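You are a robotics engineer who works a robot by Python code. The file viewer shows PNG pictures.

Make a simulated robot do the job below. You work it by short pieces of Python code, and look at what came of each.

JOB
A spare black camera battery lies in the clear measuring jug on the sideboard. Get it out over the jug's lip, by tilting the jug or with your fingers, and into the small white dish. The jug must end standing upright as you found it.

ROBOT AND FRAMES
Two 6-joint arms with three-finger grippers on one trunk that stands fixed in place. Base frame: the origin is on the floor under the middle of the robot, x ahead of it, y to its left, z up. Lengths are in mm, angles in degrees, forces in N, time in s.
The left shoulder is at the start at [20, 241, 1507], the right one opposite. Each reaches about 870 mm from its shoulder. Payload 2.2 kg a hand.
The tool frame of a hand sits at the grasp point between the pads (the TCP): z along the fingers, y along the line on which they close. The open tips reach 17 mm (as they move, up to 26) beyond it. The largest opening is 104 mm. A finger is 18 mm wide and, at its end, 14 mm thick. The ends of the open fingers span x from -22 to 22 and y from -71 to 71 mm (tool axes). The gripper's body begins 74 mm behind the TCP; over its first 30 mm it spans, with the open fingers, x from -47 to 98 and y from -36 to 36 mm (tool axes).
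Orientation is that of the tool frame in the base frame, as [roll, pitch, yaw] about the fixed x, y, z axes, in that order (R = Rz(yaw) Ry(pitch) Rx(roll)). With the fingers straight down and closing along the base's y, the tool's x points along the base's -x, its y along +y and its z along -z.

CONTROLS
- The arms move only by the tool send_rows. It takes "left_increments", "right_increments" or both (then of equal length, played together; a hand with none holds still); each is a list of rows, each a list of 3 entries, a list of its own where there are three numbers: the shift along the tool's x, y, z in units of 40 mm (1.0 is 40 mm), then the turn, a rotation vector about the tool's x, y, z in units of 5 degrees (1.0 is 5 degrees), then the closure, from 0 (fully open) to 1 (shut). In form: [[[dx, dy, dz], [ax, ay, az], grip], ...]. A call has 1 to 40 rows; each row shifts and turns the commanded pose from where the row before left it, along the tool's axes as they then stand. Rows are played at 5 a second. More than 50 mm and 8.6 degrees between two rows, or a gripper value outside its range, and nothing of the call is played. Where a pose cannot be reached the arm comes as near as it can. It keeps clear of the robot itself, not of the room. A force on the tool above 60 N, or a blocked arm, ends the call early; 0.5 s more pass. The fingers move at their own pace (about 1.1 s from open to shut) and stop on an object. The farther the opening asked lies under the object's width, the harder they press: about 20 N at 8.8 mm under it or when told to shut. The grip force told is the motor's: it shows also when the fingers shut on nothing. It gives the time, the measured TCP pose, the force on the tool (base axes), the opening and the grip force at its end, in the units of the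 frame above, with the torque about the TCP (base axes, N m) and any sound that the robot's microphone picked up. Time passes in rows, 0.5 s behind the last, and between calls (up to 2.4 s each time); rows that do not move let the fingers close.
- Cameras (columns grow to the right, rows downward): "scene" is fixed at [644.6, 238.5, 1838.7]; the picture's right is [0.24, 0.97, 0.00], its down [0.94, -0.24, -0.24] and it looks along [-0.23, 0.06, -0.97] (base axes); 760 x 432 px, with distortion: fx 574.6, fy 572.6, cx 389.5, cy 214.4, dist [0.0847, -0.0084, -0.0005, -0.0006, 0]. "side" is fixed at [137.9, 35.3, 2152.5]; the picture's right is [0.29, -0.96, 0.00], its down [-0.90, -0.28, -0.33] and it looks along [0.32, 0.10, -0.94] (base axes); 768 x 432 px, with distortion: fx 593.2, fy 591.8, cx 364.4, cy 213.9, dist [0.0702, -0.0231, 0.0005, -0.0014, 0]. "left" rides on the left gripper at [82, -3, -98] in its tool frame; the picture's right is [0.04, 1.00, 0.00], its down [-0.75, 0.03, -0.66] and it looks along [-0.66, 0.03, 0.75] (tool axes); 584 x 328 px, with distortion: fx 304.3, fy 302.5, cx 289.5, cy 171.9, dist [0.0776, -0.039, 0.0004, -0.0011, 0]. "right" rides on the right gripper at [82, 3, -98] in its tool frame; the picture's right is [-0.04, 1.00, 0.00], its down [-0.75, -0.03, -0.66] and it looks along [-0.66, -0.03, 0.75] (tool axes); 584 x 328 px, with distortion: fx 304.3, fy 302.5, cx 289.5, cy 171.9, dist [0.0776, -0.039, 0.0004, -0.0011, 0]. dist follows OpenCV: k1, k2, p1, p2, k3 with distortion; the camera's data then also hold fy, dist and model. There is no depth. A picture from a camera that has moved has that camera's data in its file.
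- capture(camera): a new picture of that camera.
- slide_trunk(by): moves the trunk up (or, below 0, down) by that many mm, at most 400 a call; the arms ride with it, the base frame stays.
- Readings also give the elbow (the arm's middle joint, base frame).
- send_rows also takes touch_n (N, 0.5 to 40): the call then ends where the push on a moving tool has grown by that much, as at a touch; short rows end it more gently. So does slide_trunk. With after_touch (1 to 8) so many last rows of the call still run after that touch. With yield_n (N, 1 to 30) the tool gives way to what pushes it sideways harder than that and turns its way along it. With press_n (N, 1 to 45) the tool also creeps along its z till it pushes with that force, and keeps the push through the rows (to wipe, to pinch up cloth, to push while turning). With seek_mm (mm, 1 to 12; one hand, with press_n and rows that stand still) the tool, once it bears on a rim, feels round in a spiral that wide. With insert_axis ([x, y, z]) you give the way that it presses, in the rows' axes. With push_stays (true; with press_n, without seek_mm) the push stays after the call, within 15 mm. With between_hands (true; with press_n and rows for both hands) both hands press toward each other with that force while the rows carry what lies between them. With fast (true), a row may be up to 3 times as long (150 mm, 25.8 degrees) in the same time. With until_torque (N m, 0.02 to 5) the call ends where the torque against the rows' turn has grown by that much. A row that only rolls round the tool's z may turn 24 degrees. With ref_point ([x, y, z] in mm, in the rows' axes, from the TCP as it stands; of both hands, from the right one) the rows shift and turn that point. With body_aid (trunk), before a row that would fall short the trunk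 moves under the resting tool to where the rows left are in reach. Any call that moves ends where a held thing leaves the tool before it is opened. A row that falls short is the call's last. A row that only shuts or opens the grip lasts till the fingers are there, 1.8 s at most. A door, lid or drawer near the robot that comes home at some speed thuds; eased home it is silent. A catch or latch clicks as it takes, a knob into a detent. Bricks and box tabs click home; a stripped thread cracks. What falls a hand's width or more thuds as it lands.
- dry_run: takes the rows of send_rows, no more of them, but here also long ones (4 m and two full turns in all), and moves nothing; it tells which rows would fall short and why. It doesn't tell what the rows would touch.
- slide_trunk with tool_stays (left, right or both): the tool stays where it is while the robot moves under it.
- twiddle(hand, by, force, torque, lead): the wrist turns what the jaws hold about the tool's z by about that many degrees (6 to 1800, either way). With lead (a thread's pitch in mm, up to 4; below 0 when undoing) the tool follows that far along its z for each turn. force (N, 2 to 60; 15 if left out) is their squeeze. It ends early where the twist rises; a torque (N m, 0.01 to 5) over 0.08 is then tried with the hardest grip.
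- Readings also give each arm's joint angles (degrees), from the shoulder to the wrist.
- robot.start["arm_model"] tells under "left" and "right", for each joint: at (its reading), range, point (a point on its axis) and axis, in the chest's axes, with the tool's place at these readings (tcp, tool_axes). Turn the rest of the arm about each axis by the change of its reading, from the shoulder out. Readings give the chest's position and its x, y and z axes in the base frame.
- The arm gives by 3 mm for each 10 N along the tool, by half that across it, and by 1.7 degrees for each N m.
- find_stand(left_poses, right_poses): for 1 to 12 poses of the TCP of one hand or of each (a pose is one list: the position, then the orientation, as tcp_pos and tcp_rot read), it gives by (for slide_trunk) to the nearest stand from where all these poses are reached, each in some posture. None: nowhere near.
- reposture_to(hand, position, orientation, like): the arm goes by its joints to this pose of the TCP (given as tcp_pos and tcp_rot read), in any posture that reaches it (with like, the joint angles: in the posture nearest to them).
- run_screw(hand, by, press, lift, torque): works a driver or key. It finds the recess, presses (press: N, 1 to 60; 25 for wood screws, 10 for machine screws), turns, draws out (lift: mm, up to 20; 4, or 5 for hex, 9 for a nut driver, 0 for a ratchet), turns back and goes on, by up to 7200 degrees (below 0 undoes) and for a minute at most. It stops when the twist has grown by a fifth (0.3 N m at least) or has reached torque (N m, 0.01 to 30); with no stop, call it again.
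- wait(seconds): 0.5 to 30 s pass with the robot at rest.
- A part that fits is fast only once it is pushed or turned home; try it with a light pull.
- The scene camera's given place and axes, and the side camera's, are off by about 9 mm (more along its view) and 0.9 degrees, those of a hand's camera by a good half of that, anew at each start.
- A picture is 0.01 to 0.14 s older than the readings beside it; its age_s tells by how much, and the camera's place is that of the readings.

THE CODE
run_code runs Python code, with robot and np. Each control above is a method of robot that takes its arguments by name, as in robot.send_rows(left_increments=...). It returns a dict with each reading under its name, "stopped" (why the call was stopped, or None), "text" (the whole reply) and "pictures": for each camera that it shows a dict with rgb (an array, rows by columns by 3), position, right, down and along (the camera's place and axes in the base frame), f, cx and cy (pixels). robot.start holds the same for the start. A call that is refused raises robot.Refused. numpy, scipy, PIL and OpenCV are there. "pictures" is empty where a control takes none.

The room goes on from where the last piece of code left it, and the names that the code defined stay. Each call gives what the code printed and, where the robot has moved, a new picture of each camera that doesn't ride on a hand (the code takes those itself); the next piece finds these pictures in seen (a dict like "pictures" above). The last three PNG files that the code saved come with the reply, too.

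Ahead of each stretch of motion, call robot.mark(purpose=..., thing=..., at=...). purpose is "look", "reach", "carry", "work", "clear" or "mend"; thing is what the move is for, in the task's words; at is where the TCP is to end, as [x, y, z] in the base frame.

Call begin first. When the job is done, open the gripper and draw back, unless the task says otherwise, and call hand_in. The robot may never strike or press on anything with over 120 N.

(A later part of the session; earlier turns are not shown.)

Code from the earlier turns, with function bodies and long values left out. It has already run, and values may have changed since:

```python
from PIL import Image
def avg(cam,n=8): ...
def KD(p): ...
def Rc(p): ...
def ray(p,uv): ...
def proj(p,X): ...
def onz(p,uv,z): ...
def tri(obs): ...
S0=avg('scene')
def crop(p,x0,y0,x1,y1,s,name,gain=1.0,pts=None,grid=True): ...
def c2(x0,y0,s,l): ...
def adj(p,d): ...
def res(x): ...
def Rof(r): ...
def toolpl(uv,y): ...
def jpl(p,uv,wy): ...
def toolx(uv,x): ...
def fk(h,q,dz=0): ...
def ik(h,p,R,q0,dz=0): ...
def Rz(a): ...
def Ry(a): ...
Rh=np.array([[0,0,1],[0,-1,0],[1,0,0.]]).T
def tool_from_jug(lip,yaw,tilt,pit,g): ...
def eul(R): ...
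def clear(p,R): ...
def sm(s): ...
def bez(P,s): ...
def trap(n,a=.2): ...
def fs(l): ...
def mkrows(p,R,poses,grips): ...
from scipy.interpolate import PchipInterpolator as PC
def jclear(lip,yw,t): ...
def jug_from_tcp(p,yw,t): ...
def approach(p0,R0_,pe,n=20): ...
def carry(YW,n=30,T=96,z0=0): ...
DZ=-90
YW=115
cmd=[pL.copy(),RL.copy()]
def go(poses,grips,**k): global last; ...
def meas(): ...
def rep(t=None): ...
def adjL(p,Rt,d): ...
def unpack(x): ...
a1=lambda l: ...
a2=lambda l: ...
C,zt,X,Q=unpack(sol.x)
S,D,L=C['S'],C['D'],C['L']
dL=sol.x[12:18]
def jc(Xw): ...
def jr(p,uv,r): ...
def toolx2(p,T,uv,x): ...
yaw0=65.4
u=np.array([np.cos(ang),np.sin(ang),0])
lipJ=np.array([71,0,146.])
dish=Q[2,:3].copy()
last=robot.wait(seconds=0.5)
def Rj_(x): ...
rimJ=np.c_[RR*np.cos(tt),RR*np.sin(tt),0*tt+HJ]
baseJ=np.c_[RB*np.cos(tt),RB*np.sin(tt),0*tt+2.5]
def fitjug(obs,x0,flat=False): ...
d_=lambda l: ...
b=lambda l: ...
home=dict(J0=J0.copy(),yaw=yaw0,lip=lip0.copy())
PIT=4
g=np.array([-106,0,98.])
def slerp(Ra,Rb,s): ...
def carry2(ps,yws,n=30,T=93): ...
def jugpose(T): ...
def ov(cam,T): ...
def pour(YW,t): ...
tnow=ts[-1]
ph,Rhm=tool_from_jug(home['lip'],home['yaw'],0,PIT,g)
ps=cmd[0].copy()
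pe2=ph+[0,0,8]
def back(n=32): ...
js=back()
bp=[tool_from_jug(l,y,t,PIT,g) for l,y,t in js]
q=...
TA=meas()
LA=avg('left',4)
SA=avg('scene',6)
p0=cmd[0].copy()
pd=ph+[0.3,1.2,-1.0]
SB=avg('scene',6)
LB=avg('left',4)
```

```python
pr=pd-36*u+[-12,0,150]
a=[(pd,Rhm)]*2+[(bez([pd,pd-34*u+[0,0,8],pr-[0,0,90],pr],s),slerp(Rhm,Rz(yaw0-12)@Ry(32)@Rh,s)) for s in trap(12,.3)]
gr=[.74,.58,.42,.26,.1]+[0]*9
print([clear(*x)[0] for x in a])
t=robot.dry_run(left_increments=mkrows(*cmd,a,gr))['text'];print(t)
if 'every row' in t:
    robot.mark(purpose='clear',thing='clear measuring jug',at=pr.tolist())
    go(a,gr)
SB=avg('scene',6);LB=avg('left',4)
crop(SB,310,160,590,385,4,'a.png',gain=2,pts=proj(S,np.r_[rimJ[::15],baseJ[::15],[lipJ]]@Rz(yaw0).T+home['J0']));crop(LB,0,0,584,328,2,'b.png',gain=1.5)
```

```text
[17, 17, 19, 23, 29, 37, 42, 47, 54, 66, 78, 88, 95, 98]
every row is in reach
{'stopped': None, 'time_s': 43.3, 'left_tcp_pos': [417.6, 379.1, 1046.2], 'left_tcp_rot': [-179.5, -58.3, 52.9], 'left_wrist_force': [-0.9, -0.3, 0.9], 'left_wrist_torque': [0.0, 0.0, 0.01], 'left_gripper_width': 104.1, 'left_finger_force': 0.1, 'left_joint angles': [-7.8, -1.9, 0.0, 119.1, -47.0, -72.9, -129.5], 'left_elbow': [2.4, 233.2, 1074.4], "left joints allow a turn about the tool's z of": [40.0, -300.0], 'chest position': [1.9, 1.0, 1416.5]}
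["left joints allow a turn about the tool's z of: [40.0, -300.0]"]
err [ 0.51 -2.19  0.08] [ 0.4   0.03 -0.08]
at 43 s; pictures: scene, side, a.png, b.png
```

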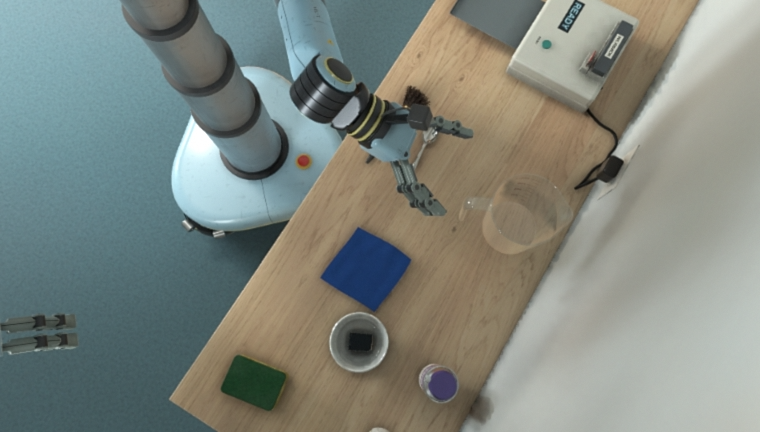

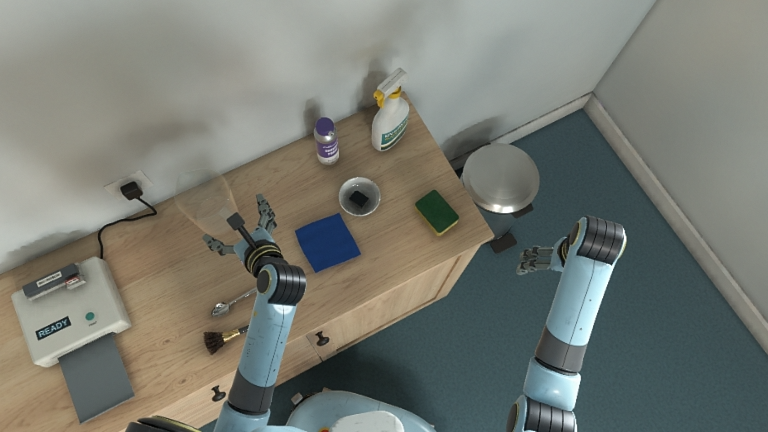

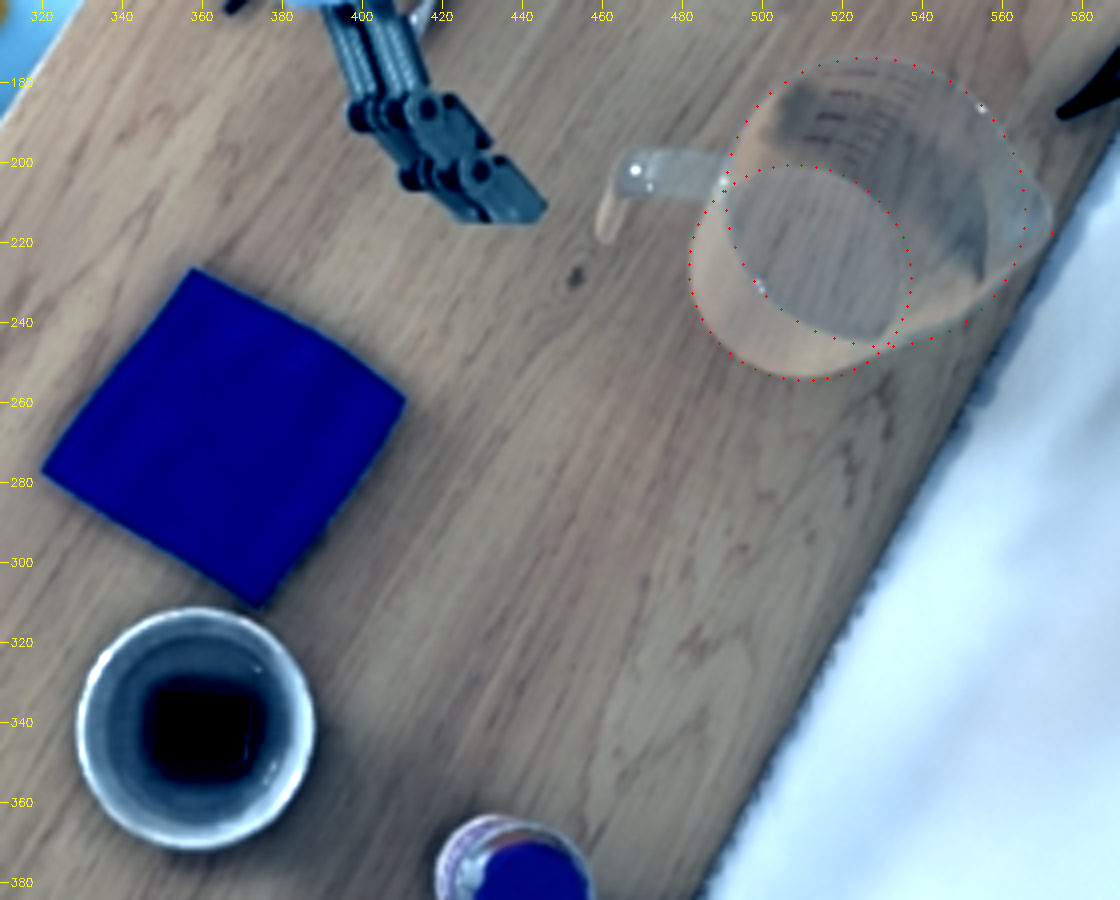

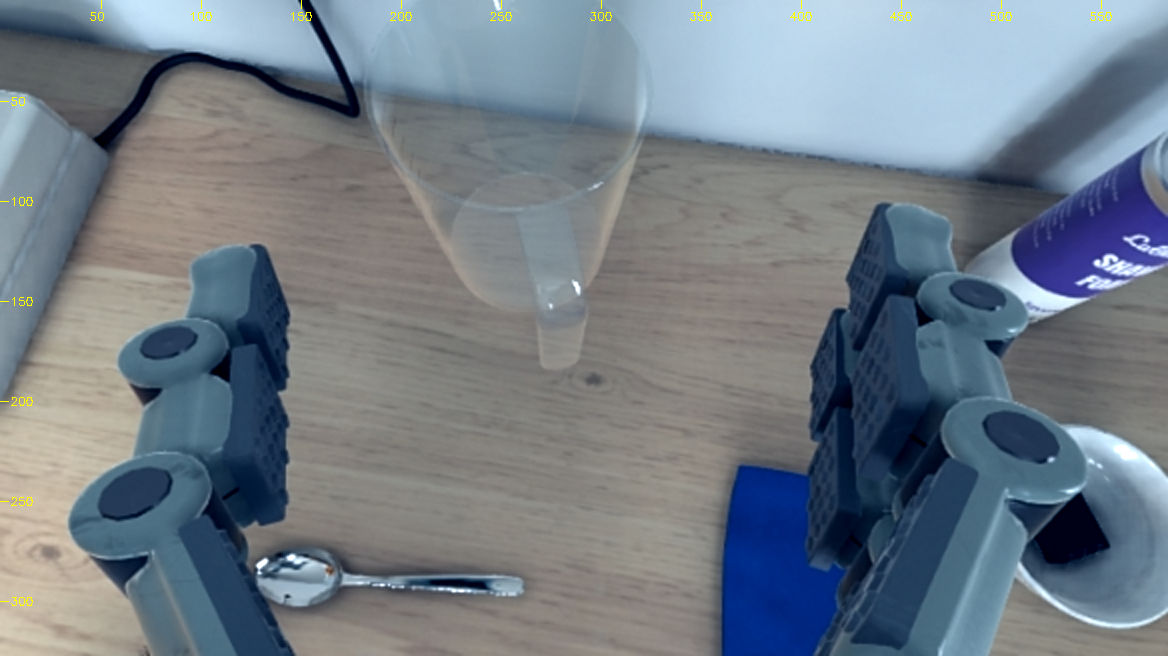

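Request:
hand_in()

```text
Handed in.
```

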